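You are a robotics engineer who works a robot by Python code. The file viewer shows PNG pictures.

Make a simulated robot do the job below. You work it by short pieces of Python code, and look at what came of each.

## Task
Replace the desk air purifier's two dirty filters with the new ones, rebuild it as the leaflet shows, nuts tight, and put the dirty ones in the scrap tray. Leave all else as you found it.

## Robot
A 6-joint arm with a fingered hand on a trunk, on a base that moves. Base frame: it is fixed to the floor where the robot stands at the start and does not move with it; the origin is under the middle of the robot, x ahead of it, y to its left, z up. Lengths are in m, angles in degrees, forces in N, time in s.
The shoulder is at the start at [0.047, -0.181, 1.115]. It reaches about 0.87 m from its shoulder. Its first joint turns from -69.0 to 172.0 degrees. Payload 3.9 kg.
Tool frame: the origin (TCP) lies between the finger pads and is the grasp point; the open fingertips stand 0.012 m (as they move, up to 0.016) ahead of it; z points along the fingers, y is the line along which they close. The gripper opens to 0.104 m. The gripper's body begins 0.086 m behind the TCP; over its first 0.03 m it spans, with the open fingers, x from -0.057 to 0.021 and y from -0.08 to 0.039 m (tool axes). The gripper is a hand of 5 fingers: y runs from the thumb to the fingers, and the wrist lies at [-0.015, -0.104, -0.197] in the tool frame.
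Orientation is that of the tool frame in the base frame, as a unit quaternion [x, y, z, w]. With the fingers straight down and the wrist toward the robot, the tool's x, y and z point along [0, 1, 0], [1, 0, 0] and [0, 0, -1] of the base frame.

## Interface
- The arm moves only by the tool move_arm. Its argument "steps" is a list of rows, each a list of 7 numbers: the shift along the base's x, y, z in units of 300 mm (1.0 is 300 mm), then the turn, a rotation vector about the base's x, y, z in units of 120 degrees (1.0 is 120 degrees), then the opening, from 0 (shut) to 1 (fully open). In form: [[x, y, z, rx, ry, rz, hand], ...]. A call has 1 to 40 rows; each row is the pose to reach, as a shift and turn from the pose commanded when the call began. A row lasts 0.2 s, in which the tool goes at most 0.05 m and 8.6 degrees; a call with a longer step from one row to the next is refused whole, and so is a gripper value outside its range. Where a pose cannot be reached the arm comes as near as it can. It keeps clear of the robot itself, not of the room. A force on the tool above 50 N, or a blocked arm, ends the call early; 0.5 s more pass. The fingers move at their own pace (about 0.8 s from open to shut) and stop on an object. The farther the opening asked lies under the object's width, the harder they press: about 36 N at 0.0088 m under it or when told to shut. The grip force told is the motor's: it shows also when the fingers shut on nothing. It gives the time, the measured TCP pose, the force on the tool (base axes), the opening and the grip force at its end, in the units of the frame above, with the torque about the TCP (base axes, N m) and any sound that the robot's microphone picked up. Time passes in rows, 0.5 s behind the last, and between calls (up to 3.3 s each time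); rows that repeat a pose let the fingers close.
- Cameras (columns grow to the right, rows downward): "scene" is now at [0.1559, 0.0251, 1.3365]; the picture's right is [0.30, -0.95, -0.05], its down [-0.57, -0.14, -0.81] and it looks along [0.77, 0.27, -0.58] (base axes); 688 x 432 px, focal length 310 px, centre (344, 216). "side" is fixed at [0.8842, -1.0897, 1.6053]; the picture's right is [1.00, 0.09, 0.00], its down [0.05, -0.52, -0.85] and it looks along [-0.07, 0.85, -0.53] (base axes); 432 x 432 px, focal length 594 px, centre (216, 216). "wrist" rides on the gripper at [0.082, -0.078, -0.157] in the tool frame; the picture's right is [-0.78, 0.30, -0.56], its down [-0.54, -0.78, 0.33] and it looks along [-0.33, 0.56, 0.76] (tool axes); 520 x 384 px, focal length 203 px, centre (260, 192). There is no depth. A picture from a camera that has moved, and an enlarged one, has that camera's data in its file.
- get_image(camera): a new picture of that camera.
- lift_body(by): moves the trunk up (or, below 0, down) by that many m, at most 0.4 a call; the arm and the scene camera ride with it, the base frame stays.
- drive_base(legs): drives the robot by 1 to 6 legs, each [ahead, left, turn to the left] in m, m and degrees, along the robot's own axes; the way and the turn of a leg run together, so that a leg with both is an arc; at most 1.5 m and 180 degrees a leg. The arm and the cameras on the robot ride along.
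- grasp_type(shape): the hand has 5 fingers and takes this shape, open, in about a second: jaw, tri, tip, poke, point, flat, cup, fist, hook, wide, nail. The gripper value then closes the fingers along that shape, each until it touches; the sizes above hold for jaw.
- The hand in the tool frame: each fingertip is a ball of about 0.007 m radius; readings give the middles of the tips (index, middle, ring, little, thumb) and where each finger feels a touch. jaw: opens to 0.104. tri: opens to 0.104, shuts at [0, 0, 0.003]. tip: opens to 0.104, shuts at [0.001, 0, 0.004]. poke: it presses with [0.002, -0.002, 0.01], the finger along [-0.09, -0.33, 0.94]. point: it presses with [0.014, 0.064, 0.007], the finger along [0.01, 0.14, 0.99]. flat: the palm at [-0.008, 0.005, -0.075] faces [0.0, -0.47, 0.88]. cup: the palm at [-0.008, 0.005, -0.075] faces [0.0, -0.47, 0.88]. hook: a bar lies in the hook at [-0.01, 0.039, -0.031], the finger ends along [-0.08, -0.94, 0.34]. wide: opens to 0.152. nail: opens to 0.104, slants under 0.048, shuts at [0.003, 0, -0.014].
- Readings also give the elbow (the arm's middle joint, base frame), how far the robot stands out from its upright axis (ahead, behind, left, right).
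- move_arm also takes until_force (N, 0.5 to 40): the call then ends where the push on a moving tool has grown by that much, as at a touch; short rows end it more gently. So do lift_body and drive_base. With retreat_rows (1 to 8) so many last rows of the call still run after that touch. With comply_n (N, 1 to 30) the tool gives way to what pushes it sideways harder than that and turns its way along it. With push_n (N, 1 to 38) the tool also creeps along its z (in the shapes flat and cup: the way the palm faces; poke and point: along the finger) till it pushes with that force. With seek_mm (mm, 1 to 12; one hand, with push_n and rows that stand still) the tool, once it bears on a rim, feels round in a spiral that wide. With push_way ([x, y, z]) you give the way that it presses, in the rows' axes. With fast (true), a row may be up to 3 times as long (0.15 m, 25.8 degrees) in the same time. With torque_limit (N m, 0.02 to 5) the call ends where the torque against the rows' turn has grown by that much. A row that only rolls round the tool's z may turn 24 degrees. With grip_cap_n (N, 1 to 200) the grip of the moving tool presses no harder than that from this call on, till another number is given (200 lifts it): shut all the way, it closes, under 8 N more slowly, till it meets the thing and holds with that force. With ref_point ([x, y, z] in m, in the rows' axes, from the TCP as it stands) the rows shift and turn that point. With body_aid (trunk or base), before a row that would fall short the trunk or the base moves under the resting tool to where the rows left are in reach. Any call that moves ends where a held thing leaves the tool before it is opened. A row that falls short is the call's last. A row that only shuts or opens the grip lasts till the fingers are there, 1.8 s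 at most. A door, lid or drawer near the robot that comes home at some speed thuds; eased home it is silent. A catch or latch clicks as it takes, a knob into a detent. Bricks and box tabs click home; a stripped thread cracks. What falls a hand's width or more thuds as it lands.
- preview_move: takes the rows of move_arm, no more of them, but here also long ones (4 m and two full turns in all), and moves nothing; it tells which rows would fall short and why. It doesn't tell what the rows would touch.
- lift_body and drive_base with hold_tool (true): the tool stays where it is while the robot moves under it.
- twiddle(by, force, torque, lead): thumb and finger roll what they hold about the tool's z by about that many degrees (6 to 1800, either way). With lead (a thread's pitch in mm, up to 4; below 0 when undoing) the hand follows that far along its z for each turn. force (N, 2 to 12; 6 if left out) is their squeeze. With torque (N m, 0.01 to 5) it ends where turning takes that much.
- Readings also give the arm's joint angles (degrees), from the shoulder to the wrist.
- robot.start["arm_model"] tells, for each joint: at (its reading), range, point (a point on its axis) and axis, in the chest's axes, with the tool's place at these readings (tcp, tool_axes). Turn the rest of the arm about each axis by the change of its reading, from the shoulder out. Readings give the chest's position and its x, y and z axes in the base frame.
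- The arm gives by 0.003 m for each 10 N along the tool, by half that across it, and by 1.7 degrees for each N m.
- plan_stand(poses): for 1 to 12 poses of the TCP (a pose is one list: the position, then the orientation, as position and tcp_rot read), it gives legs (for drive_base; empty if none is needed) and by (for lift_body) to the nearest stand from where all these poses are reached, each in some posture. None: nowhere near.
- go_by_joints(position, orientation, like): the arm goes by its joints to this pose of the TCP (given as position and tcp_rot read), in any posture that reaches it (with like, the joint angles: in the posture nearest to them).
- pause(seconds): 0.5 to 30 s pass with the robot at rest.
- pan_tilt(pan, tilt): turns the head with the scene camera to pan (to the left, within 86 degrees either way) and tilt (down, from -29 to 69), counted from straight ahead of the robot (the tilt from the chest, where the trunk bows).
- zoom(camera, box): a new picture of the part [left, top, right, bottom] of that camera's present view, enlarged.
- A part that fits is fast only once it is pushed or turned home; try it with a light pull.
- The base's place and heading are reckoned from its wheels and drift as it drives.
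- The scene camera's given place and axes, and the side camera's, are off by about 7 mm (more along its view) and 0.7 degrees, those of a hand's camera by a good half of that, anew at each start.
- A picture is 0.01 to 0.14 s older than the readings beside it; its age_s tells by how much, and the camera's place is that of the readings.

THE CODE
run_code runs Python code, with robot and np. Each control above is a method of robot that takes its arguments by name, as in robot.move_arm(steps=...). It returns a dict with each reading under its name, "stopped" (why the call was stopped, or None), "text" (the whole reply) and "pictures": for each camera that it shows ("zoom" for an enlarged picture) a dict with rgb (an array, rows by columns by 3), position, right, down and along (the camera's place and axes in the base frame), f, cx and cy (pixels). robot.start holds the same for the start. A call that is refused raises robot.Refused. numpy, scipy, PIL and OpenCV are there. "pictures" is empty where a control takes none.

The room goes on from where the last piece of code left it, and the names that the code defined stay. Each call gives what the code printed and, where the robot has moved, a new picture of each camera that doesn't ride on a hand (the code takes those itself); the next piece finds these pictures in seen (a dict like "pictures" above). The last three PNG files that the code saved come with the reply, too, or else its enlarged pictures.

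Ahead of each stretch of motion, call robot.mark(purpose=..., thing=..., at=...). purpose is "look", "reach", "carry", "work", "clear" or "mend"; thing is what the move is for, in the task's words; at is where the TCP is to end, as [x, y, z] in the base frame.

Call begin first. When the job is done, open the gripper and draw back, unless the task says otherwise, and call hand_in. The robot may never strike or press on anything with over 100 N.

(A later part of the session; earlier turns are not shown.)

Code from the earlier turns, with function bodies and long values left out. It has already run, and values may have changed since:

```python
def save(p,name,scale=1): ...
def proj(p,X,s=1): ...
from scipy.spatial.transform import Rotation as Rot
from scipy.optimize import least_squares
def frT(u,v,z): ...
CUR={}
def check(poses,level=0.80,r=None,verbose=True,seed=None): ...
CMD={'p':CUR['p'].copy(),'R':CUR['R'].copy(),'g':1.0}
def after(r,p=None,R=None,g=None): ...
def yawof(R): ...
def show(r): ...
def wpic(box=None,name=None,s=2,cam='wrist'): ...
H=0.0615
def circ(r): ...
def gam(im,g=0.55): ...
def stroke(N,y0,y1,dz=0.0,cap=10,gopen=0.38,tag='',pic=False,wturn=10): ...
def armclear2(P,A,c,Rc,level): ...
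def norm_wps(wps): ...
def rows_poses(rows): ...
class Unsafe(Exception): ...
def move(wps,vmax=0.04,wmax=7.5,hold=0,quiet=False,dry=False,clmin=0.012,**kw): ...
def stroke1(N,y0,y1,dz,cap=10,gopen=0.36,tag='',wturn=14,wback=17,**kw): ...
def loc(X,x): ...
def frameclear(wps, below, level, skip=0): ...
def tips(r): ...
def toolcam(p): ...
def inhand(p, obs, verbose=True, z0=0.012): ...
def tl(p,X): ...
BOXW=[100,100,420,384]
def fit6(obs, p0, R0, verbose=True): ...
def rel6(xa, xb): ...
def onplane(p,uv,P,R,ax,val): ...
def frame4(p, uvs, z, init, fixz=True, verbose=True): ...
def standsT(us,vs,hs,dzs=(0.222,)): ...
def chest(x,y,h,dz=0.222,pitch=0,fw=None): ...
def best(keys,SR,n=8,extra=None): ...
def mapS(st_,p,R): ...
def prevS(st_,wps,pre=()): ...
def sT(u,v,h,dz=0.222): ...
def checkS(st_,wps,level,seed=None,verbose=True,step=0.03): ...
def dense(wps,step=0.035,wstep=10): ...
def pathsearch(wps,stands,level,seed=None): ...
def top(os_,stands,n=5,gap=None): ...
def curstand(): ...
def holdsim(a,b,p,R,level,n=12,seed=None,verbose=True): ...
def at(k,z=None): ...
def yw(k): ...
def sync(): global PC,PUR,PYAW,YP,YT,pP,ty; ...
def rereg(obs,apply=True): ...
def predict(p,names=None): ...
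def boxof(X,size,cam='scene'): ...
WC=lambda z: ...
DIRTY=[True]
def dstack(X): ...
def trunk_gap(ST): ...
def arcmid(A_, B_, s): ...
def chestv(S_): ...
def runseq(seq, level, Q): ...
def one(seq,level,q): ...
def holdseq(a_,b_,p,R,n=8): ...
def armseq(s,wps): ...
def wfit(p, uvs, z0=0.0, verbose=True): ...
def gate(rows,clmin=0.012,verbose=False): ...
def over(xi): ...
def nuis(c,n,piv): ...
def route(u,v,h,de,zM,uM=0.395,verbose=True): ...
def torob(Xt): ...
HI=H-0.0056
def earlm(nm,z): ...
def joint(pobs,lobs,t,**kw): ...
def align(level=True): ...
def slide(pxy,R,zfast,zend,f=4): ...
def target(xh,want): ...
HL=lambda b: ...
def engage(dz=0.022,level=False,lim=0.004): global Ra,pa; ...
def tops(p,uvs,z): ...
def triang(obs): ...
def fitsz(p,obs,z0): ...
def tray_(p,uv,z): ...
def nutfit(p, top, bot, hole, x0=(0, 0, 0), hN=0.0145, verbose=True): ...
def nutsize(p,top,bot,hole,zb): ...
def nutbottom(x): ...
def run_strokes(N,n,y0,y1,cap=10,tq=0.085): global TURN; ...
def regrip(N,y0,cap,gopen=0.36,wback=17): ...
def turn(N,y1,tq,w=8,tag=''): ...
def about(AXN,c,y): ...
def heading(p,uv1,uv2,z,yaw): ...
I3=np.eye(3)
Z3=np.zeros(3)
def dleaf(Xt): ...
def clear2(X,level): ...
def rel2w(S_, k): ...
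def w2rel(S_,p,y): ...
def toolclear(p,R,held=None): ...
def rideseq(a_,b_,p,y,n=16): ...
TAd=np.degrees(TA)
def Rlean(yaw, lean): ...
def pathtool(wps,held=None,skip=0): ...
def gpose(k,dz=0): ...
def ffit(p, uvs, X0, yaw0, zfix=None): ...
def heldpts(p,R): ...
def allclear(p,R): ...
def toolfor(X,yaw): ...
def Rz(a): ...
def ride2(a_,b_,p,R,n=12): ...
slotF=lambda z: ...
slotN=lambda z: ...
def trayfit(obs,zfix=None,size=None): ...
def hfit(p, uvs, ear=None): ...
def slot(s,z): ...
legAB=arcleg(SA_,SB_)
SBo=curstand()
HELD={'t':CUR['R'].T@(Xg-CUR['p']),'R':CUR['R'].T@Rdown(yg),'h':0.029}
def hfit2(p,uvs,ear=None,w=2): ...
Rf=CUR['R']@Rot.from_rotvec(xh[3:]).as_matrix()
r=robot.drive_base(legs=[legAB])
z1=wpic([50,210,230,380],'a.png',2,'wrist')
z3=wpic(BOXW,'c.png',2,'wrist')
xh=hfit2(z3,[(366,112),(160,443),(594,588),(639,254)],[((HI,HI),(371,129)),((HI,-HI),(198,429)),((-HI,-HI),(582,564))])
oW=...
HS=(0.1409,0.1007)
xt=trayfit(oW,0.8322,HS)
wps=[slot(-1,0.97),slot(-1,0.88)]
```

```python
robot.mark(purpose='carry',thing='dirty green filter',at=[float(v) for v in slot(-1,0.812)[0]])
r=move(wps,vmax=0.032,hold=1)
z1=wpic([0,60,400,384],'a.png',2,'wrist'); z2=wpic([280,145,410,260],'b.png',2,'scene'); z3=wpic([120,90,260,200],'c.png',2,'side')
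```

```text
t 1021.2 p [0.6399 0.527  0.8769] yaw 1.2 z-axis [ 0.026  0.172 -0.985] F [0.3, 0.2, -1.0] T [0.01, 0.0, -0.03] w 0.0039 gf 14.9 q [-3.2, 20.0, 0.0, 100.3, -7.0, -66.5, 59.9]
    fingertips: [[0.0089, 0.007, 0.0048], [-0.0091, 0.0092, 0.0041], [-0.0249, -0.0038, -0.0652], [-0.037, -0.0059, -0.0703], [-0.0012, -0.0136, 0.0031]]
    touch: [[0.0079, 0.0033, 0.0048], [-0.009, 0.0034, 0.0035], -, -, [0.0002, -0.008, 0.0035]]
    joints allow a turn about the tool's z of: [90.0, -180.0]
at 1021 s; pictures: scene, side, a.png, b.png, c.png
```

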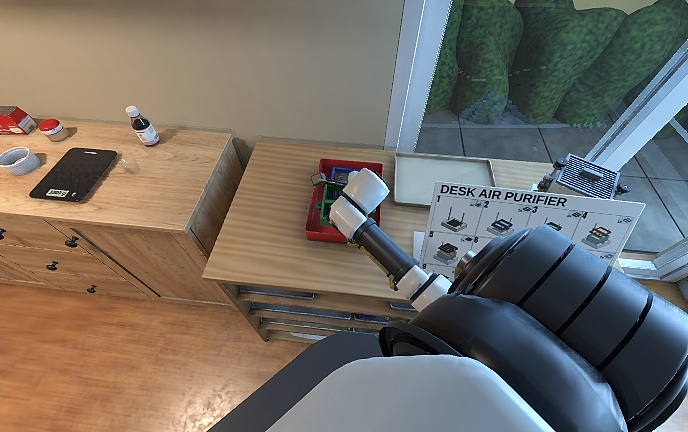

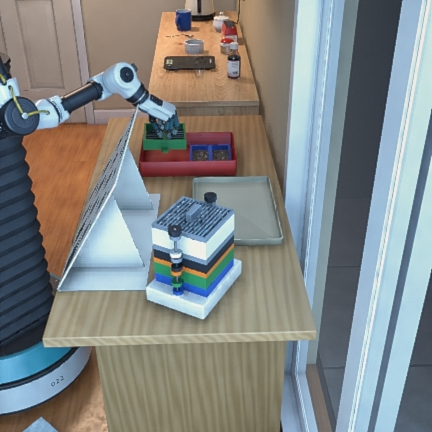

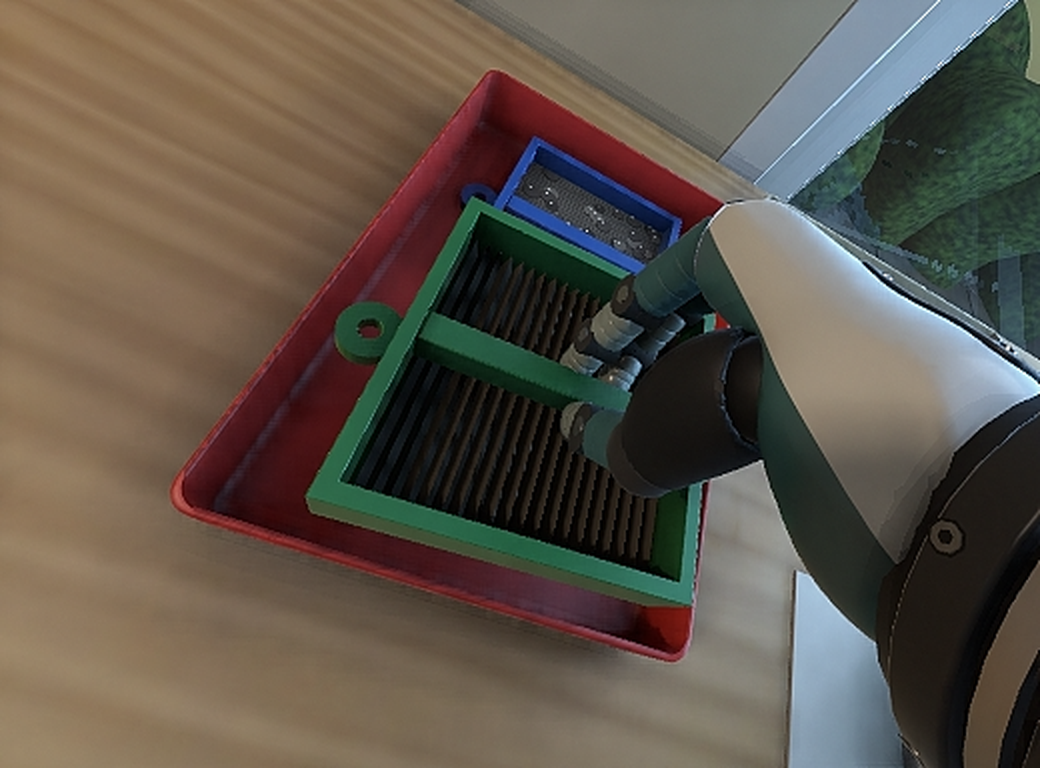

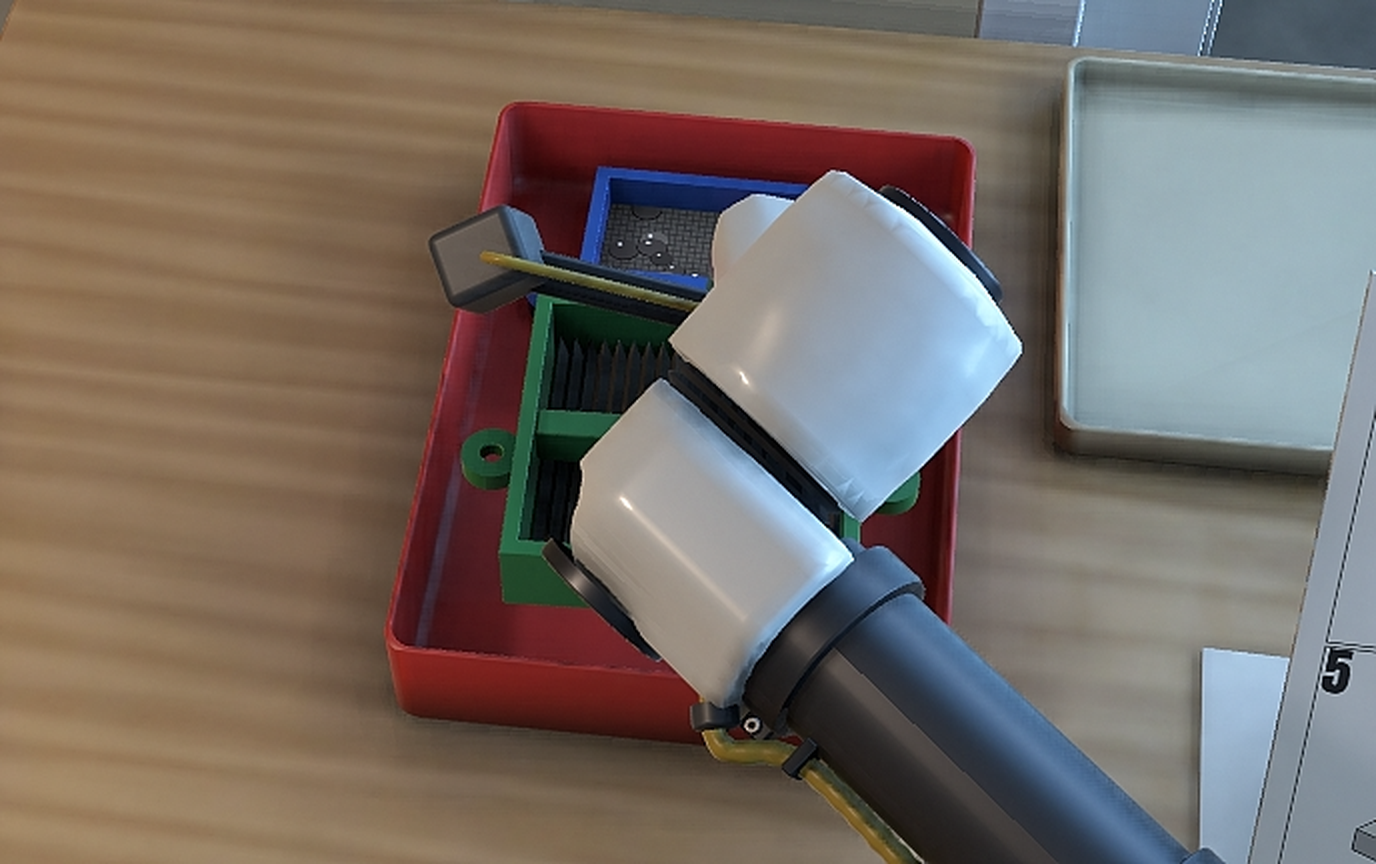

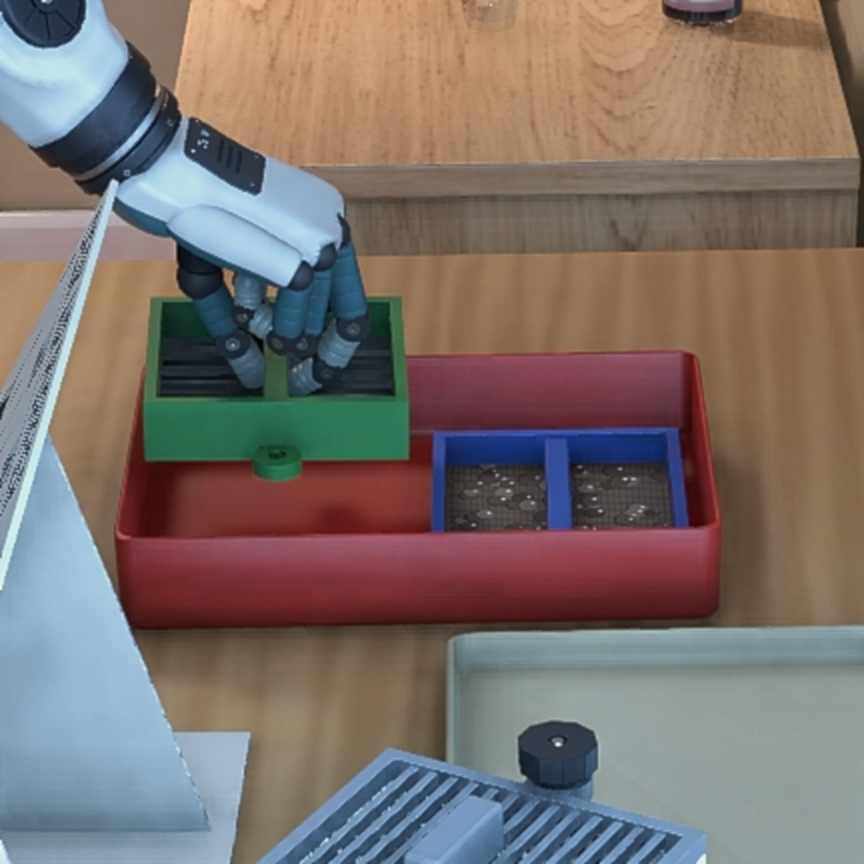

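```python
oW2=[(z1,'v+',(484,75)),(z1,'v+',(176,477)),(z1,'u-',(190,517)),(z1,'u-',(664,660)),(z1,'u+',(505,73)),(z1,'u+',(720,203)),(z1,'v-',(690,645)),(z1,'v-',(711,485))]
xt=trayfit(oW2,0.8322,HS)
xh=hfit2(z1,[(473,197),(305,496),(693,603),(717,316)],[((HI,HI),(479,212)),((HI,-HI),(339,482)),((-HI,-HI),(681,581))])
X=CUR['p']+CUR['R']@xh[:3]; Rf=CUR['R']@Rot.from_rotvec(xh[3:]).as_matrix(); e=(X-np.r_[xt[:2],0])@Rz(xt[2])
print('filter in tray',e.round(4),'yaw diff',(yawof(Rf)-xt[2]+180)%360-180,'normal',Rf[:,2].round(3))
print('blue back corners in tray',[((onplane(z1,uv,Z3,I3,2,0.8058)-np.r_[xt[:2],0])@Rz(xt[2])).round(4)[:2] for uv in [(535,137),(683,219)]])
HELD['t']=xh[:3].copy(); HELD['R']=Rot.from_rotvec(xh[3:]).as_matrix(); TRAY={'c':np.r_[xt[:2],0],'h':xt[2]}
if abs(e[0]+0.0665)<0.005 and abs(e[1])<0.007:
    robot.mark(purpose='carry',thing='dirty green filter',at=[float(v) for v in slot(-1,0.812)[0]])
    r=move([slot(-1,0.865),slot(-1,0.826)],vmax=0.02,quiet=True); print(r['contact_force'])
    if not r['stopped'] and np.linalg.norm(r['contact_force'])<3.5:
        r=move([slot(-1,0.805)],vmax=0.004,until_force=3.5)
    z1=wpic([0,60,400,384],'a.png',2,'wrist'); z3=wpic([120,90,260,200],'c.png',2,'side')
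    print('top z',(CUR['p']+CUR['R']@HELD['t']).round(4))
```

```text
centre [0.703  0.5455] T [0.2922 0.7418] head -2.35 half [0.138 0.096] z 0.8430 res [ 0.8  0.1 -0.7 -1.4  0.3 -2.5  0.2  0.8]
t mm [11.8 -2.8 -2.1] rot [ 4.2 -9.8 -4.8] was [ 2.4 -9.8 -2.6] res [-1.6 -0.   1.6 -0.4  0.1  2.1 -1.5 -2.4  0.1 -0.   0.5 -0.   0.1 -0.9
 -0.4  1.1]
filter in tray [-0.0666 -0.0028  0.8809] yaw diff 2.493595038531339 normal [-0.036 -0.002 -0.999]
blue back corners in tray [array([0.1321, 0.0587]), array([ 0.134 , -0.0649])]
[0.5, 0.1, -1.2]
t 1023.8 p [0.6387 0.5308 0.811 ] yaw 358.7 z-axis [ 0.07   0.175 -0.982] F [0.4, -1.2, -0.4] T [-0.02, -0.01, 0.03] w 0.0033 gf 15.6 q [-2.6, 14.4, 0.0, 86.6, -16.9, -53.4, 65.9]
    fingertips: [[0.0089, 0.007, 0.0048], [-0.0091, 0.0092, 0.0041], [-0.0249, -0.0038, -0.0652], [-0.037, -0.0059, -0.0703], [-0.0012, -0.0136, 0.0031]]
    touch: [[0.008, 0.003, 0.0052], [-0.0088, 0.004, 0.0033], -, -, [0.0007, -0.0077, 0.0026]]
    joints allow a turn about the tool's z of: [130.0, -180.0]
    stopped in row 6: the force on the tool changed by as much as was asked; the commanded pose now lies on the row's line, as far along as the tool got
top z [0.6359 0.5421 0.8149]
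at 1024 s; pictures: scene, side, a.png, c.png
```

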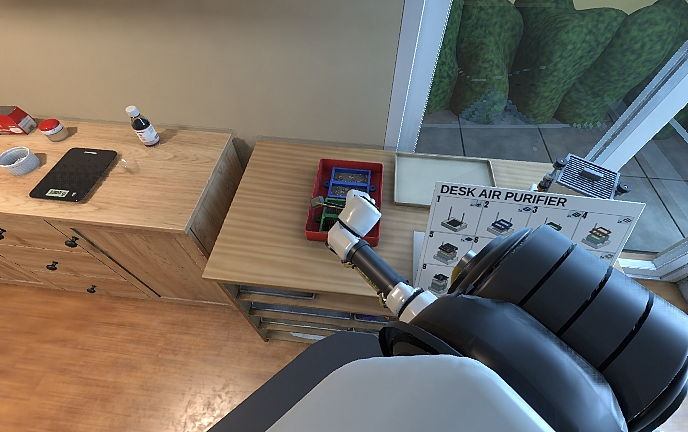

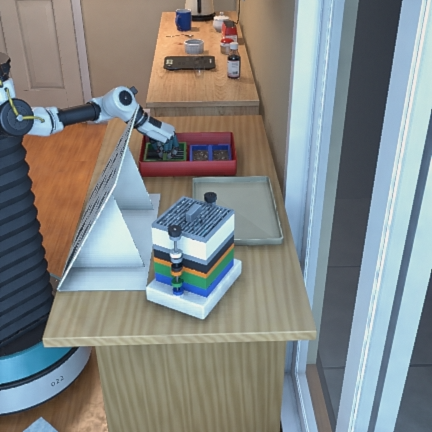

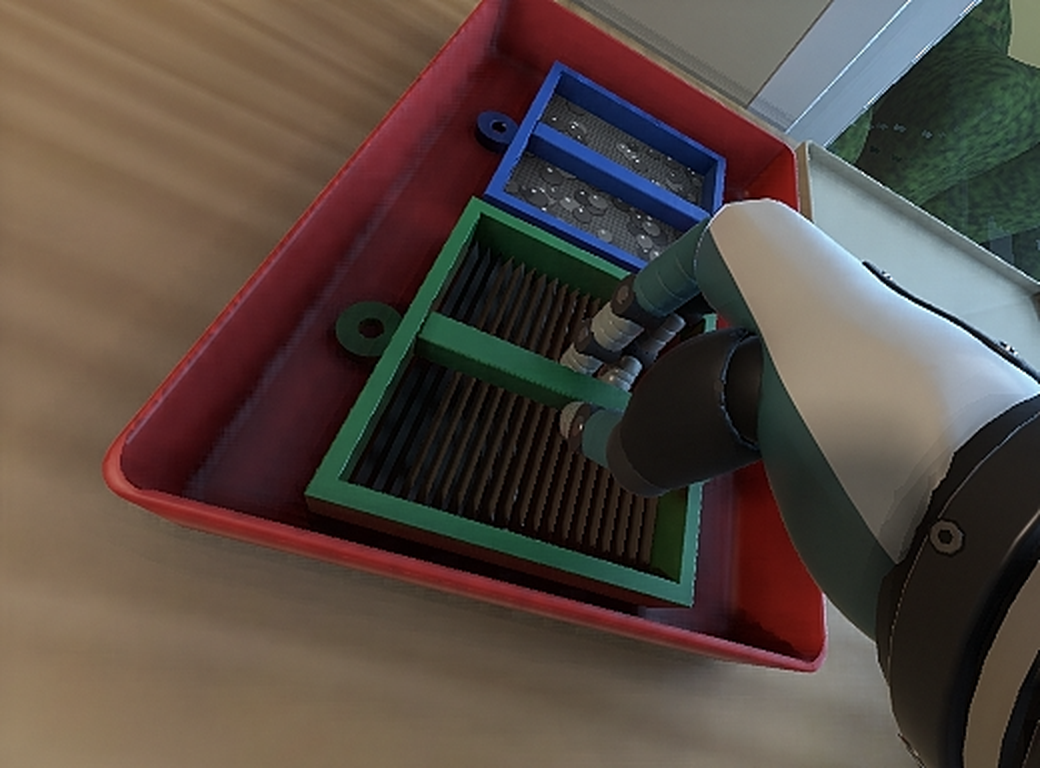

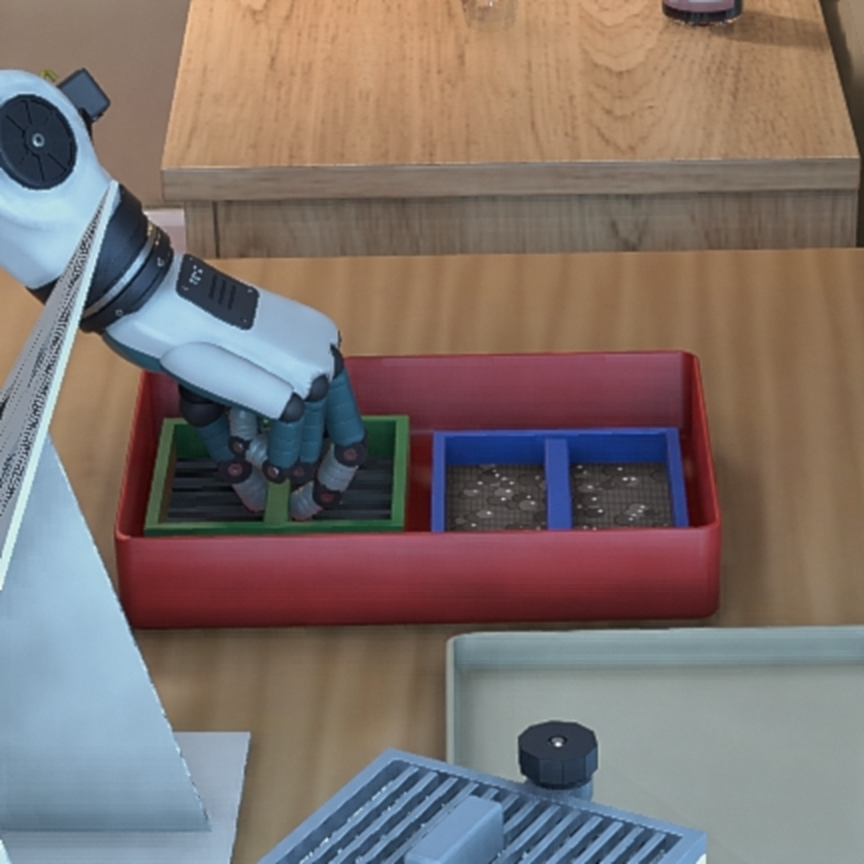

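```python
p0=CMD['p'].copy(); R_=CMD['R'].copy()
pe=frT(0.15,0.76,1.01); wps=[(p0+np.array([0,0,0.025]),R_,0.28),(p0+np.array([0,0,0.085]),R_,0.35),(pe,Rlean(TAd+8,5),1.0)]
_=check(dense([(p0,R_)]+[w[:2] for w in wps],0.05),0.982)
if move(wps,dry=True):
    robot.mark(purpose='clear',thing='dirty green filter',at=[float(v) for v in pe])
    r=move([(p0,R_,0.28)],quiet=True); tips(r)
    r=move(wps,vmax=0.03,hold=1)
    z1=wpic([0,60,400,384],'a.png',2,'wrist'); z2=wpic([120,90,260,200],'b.png',2,'side'); z3=wpic([130,180,260,330],'c.png',2,'side')
```

```text
[0.227 0.734 0.811] [ -2.  15.   0.  86. -16. -53.  66.] elT [-0.16  0.54  1.02] err 0.000 cl 0.069 mg 38 sv 0.101
[0.227 0.734 0.836] [ -3.  16.   0.  91. -15. -58.  64.] elT [-0.16  0.53  1.03] err 0.000 cl 0.093 mg 39 sv 0.108
[0.227 0.734 0.866] [ -3.  17.   0.  97. -12. -63.  63.] elT [-0.15  0.53  1.03] err 0.000 cl 0.096 mg 40 sv 0.113
[0.227 0.734 0.896] [ -3.  19.   0. 102. -10. -69.  62.] elT [-0.14  0.52  1.03] err 0.000 cl 0.098 mg 42 sv 0.111
[0.201 0.743 0.934] [ -3.  19.   0. 112.  -7. -77.  55.] elT [-0.15  0.52  1.03] err 0.000 cl 0.110 mg 32 sv 0.097
[0.176 0.751 0.972] [ -2.  18.   0. 120.  -5. -86.  48.] elT [-0.15  0.53  1.03] err 0.000 cl 0.129 mg 24 sv 0.080
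[0.15 0.76 1.01] [  1.  15.   0. 127.  -4. -96.  40.] elT [-0.14  0.55  1.03] err 0.000 cl 0.154 mg 17 sv 0.066
True err 0.0000 cl 0.093 mg 16.7 sv 0.066 | every row is in reach 7 rows
   tips [[0.0095, 0.0228, 0.0034], [-0.0087, 0.0224, 0.0037], [-0.0246, -0.0076, -0.0564], [-0.0006, -0.0232, 0.0026]] [] F [0.13, -0.12, 0.11] w 0.0292 gf 0.0 p [0.6392 0.5305 0.811 ]
t 1027.6 p [0.5591 0.5472 1.0078] yaw 14.2 z-axis [-0.021  0.08  -0.997] F [0.2, -0.8, -0.1] T [0.0, 0.01, 0.0] w 0.0979 gf 0.1 q [0.9, 14.4, 0.0, 127.6, -5.3, -96.5, 39.4]
    fingertips: [[0.0087, 0.0592, 0.0024], [-0.0082, 0.0605, 0.0039], [-0.024, -0.0068, -0.0555], [-0.0357, -0.0084, -0.0622], [0.0005, -0.0589, 0.0007]]
    joints allow a turn about the tool's z of: [50.0, -140.0]
at 1029 s; pictures: scene, side, a.png, b.png, c.png
```

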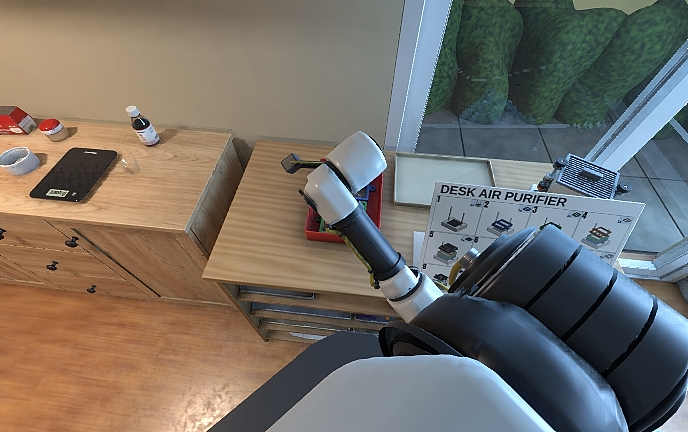

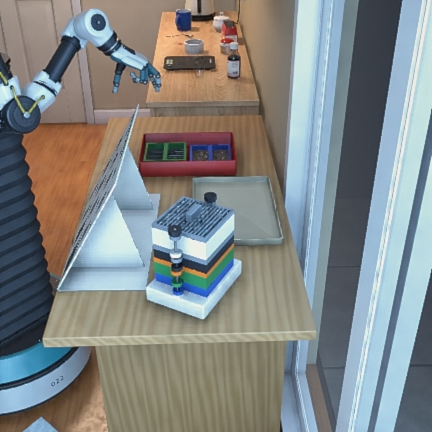

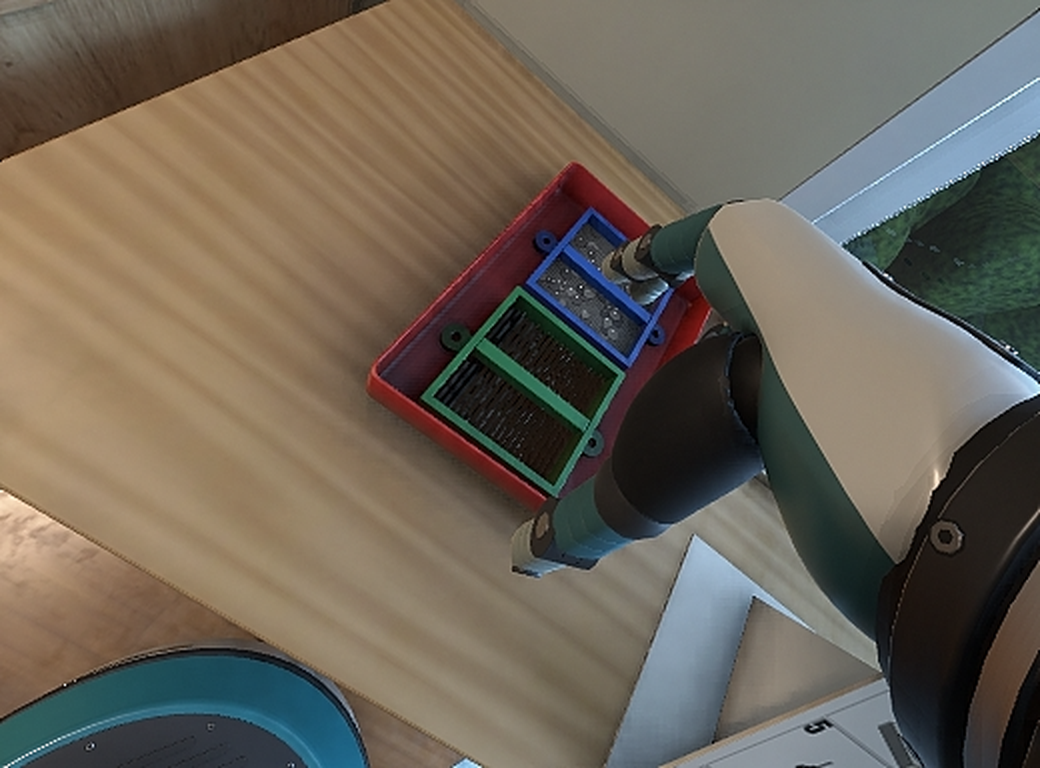

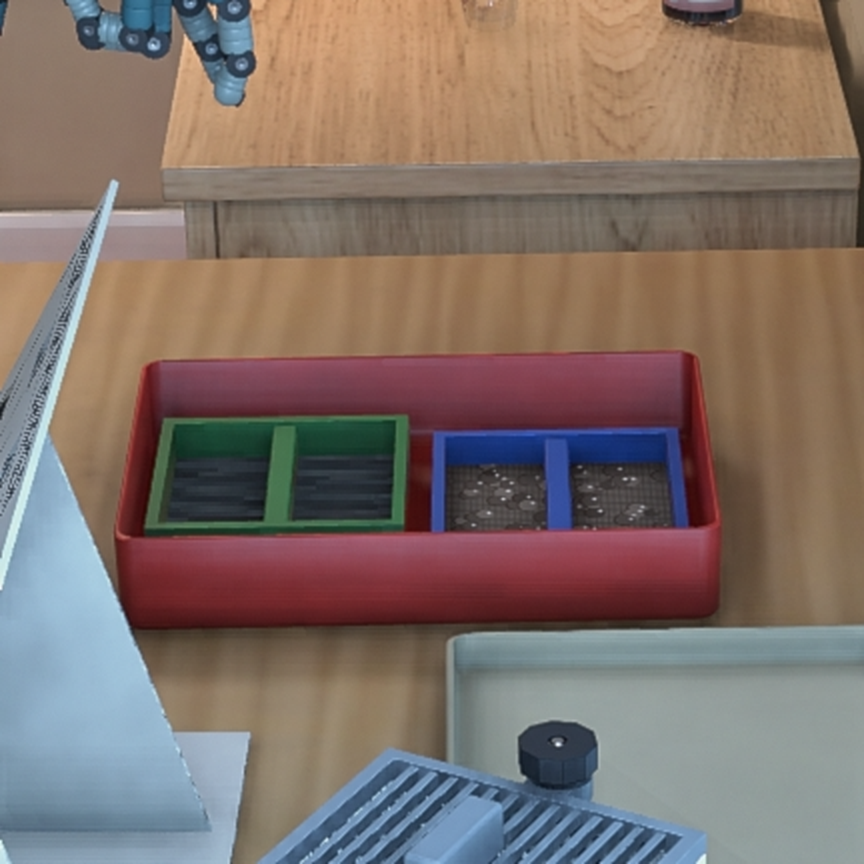

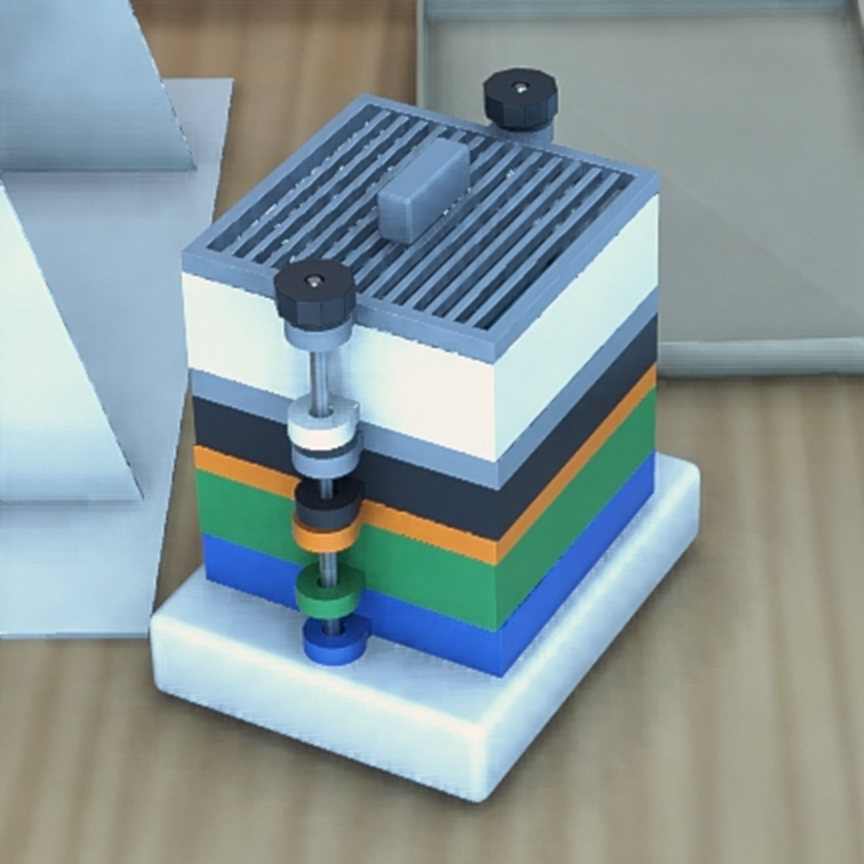

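```python
a=robot.start['pictures']['side']['rgb']; b=wpic(None,None,1,'side')['rgb']
save(np.concatenate([a,b],1),'cmp.png',1.8)
```

```text
at 1031 s; pictures: cmp.png
```

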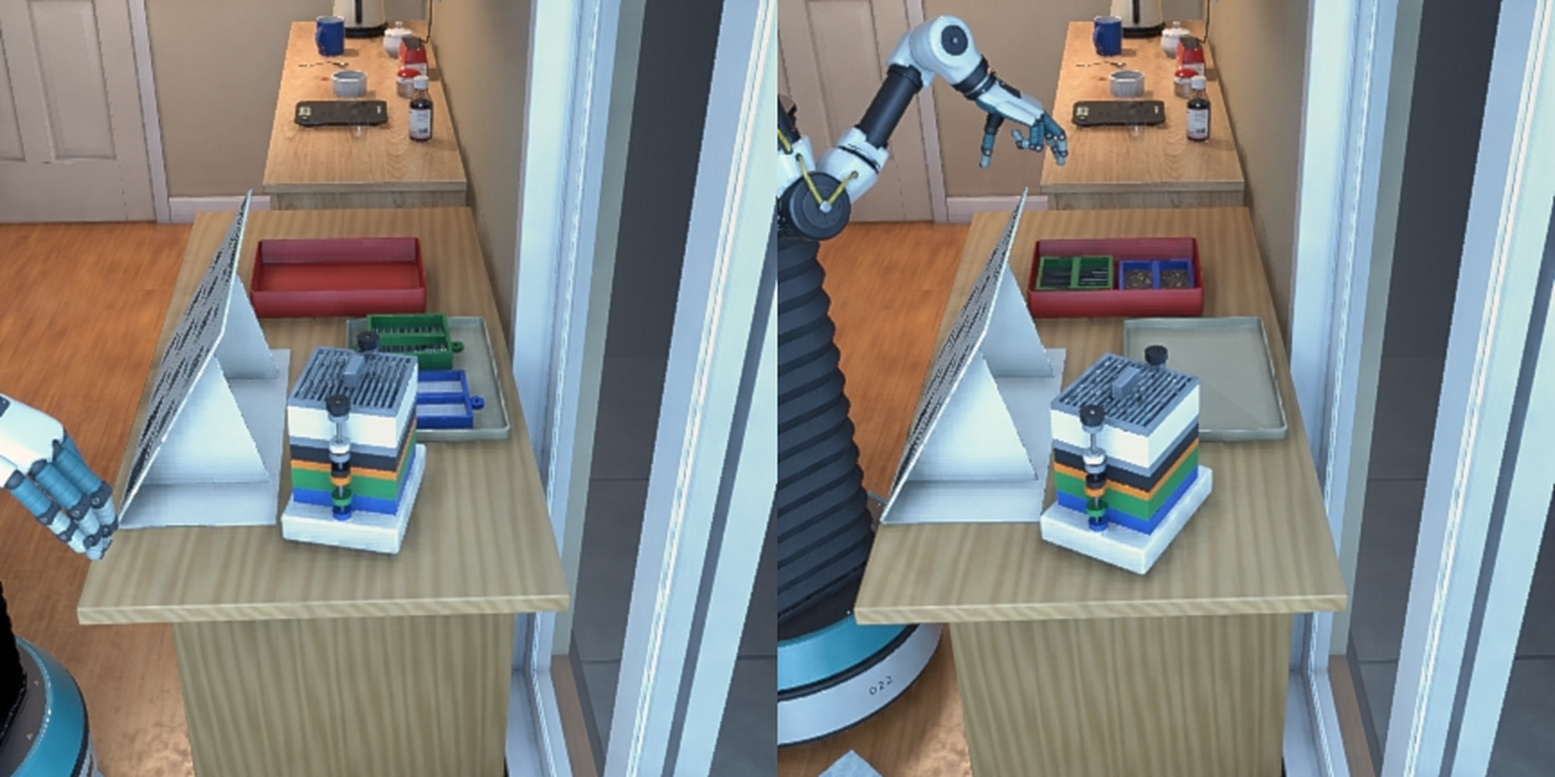

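Request:
hand_in()

```text
Handed in.
```

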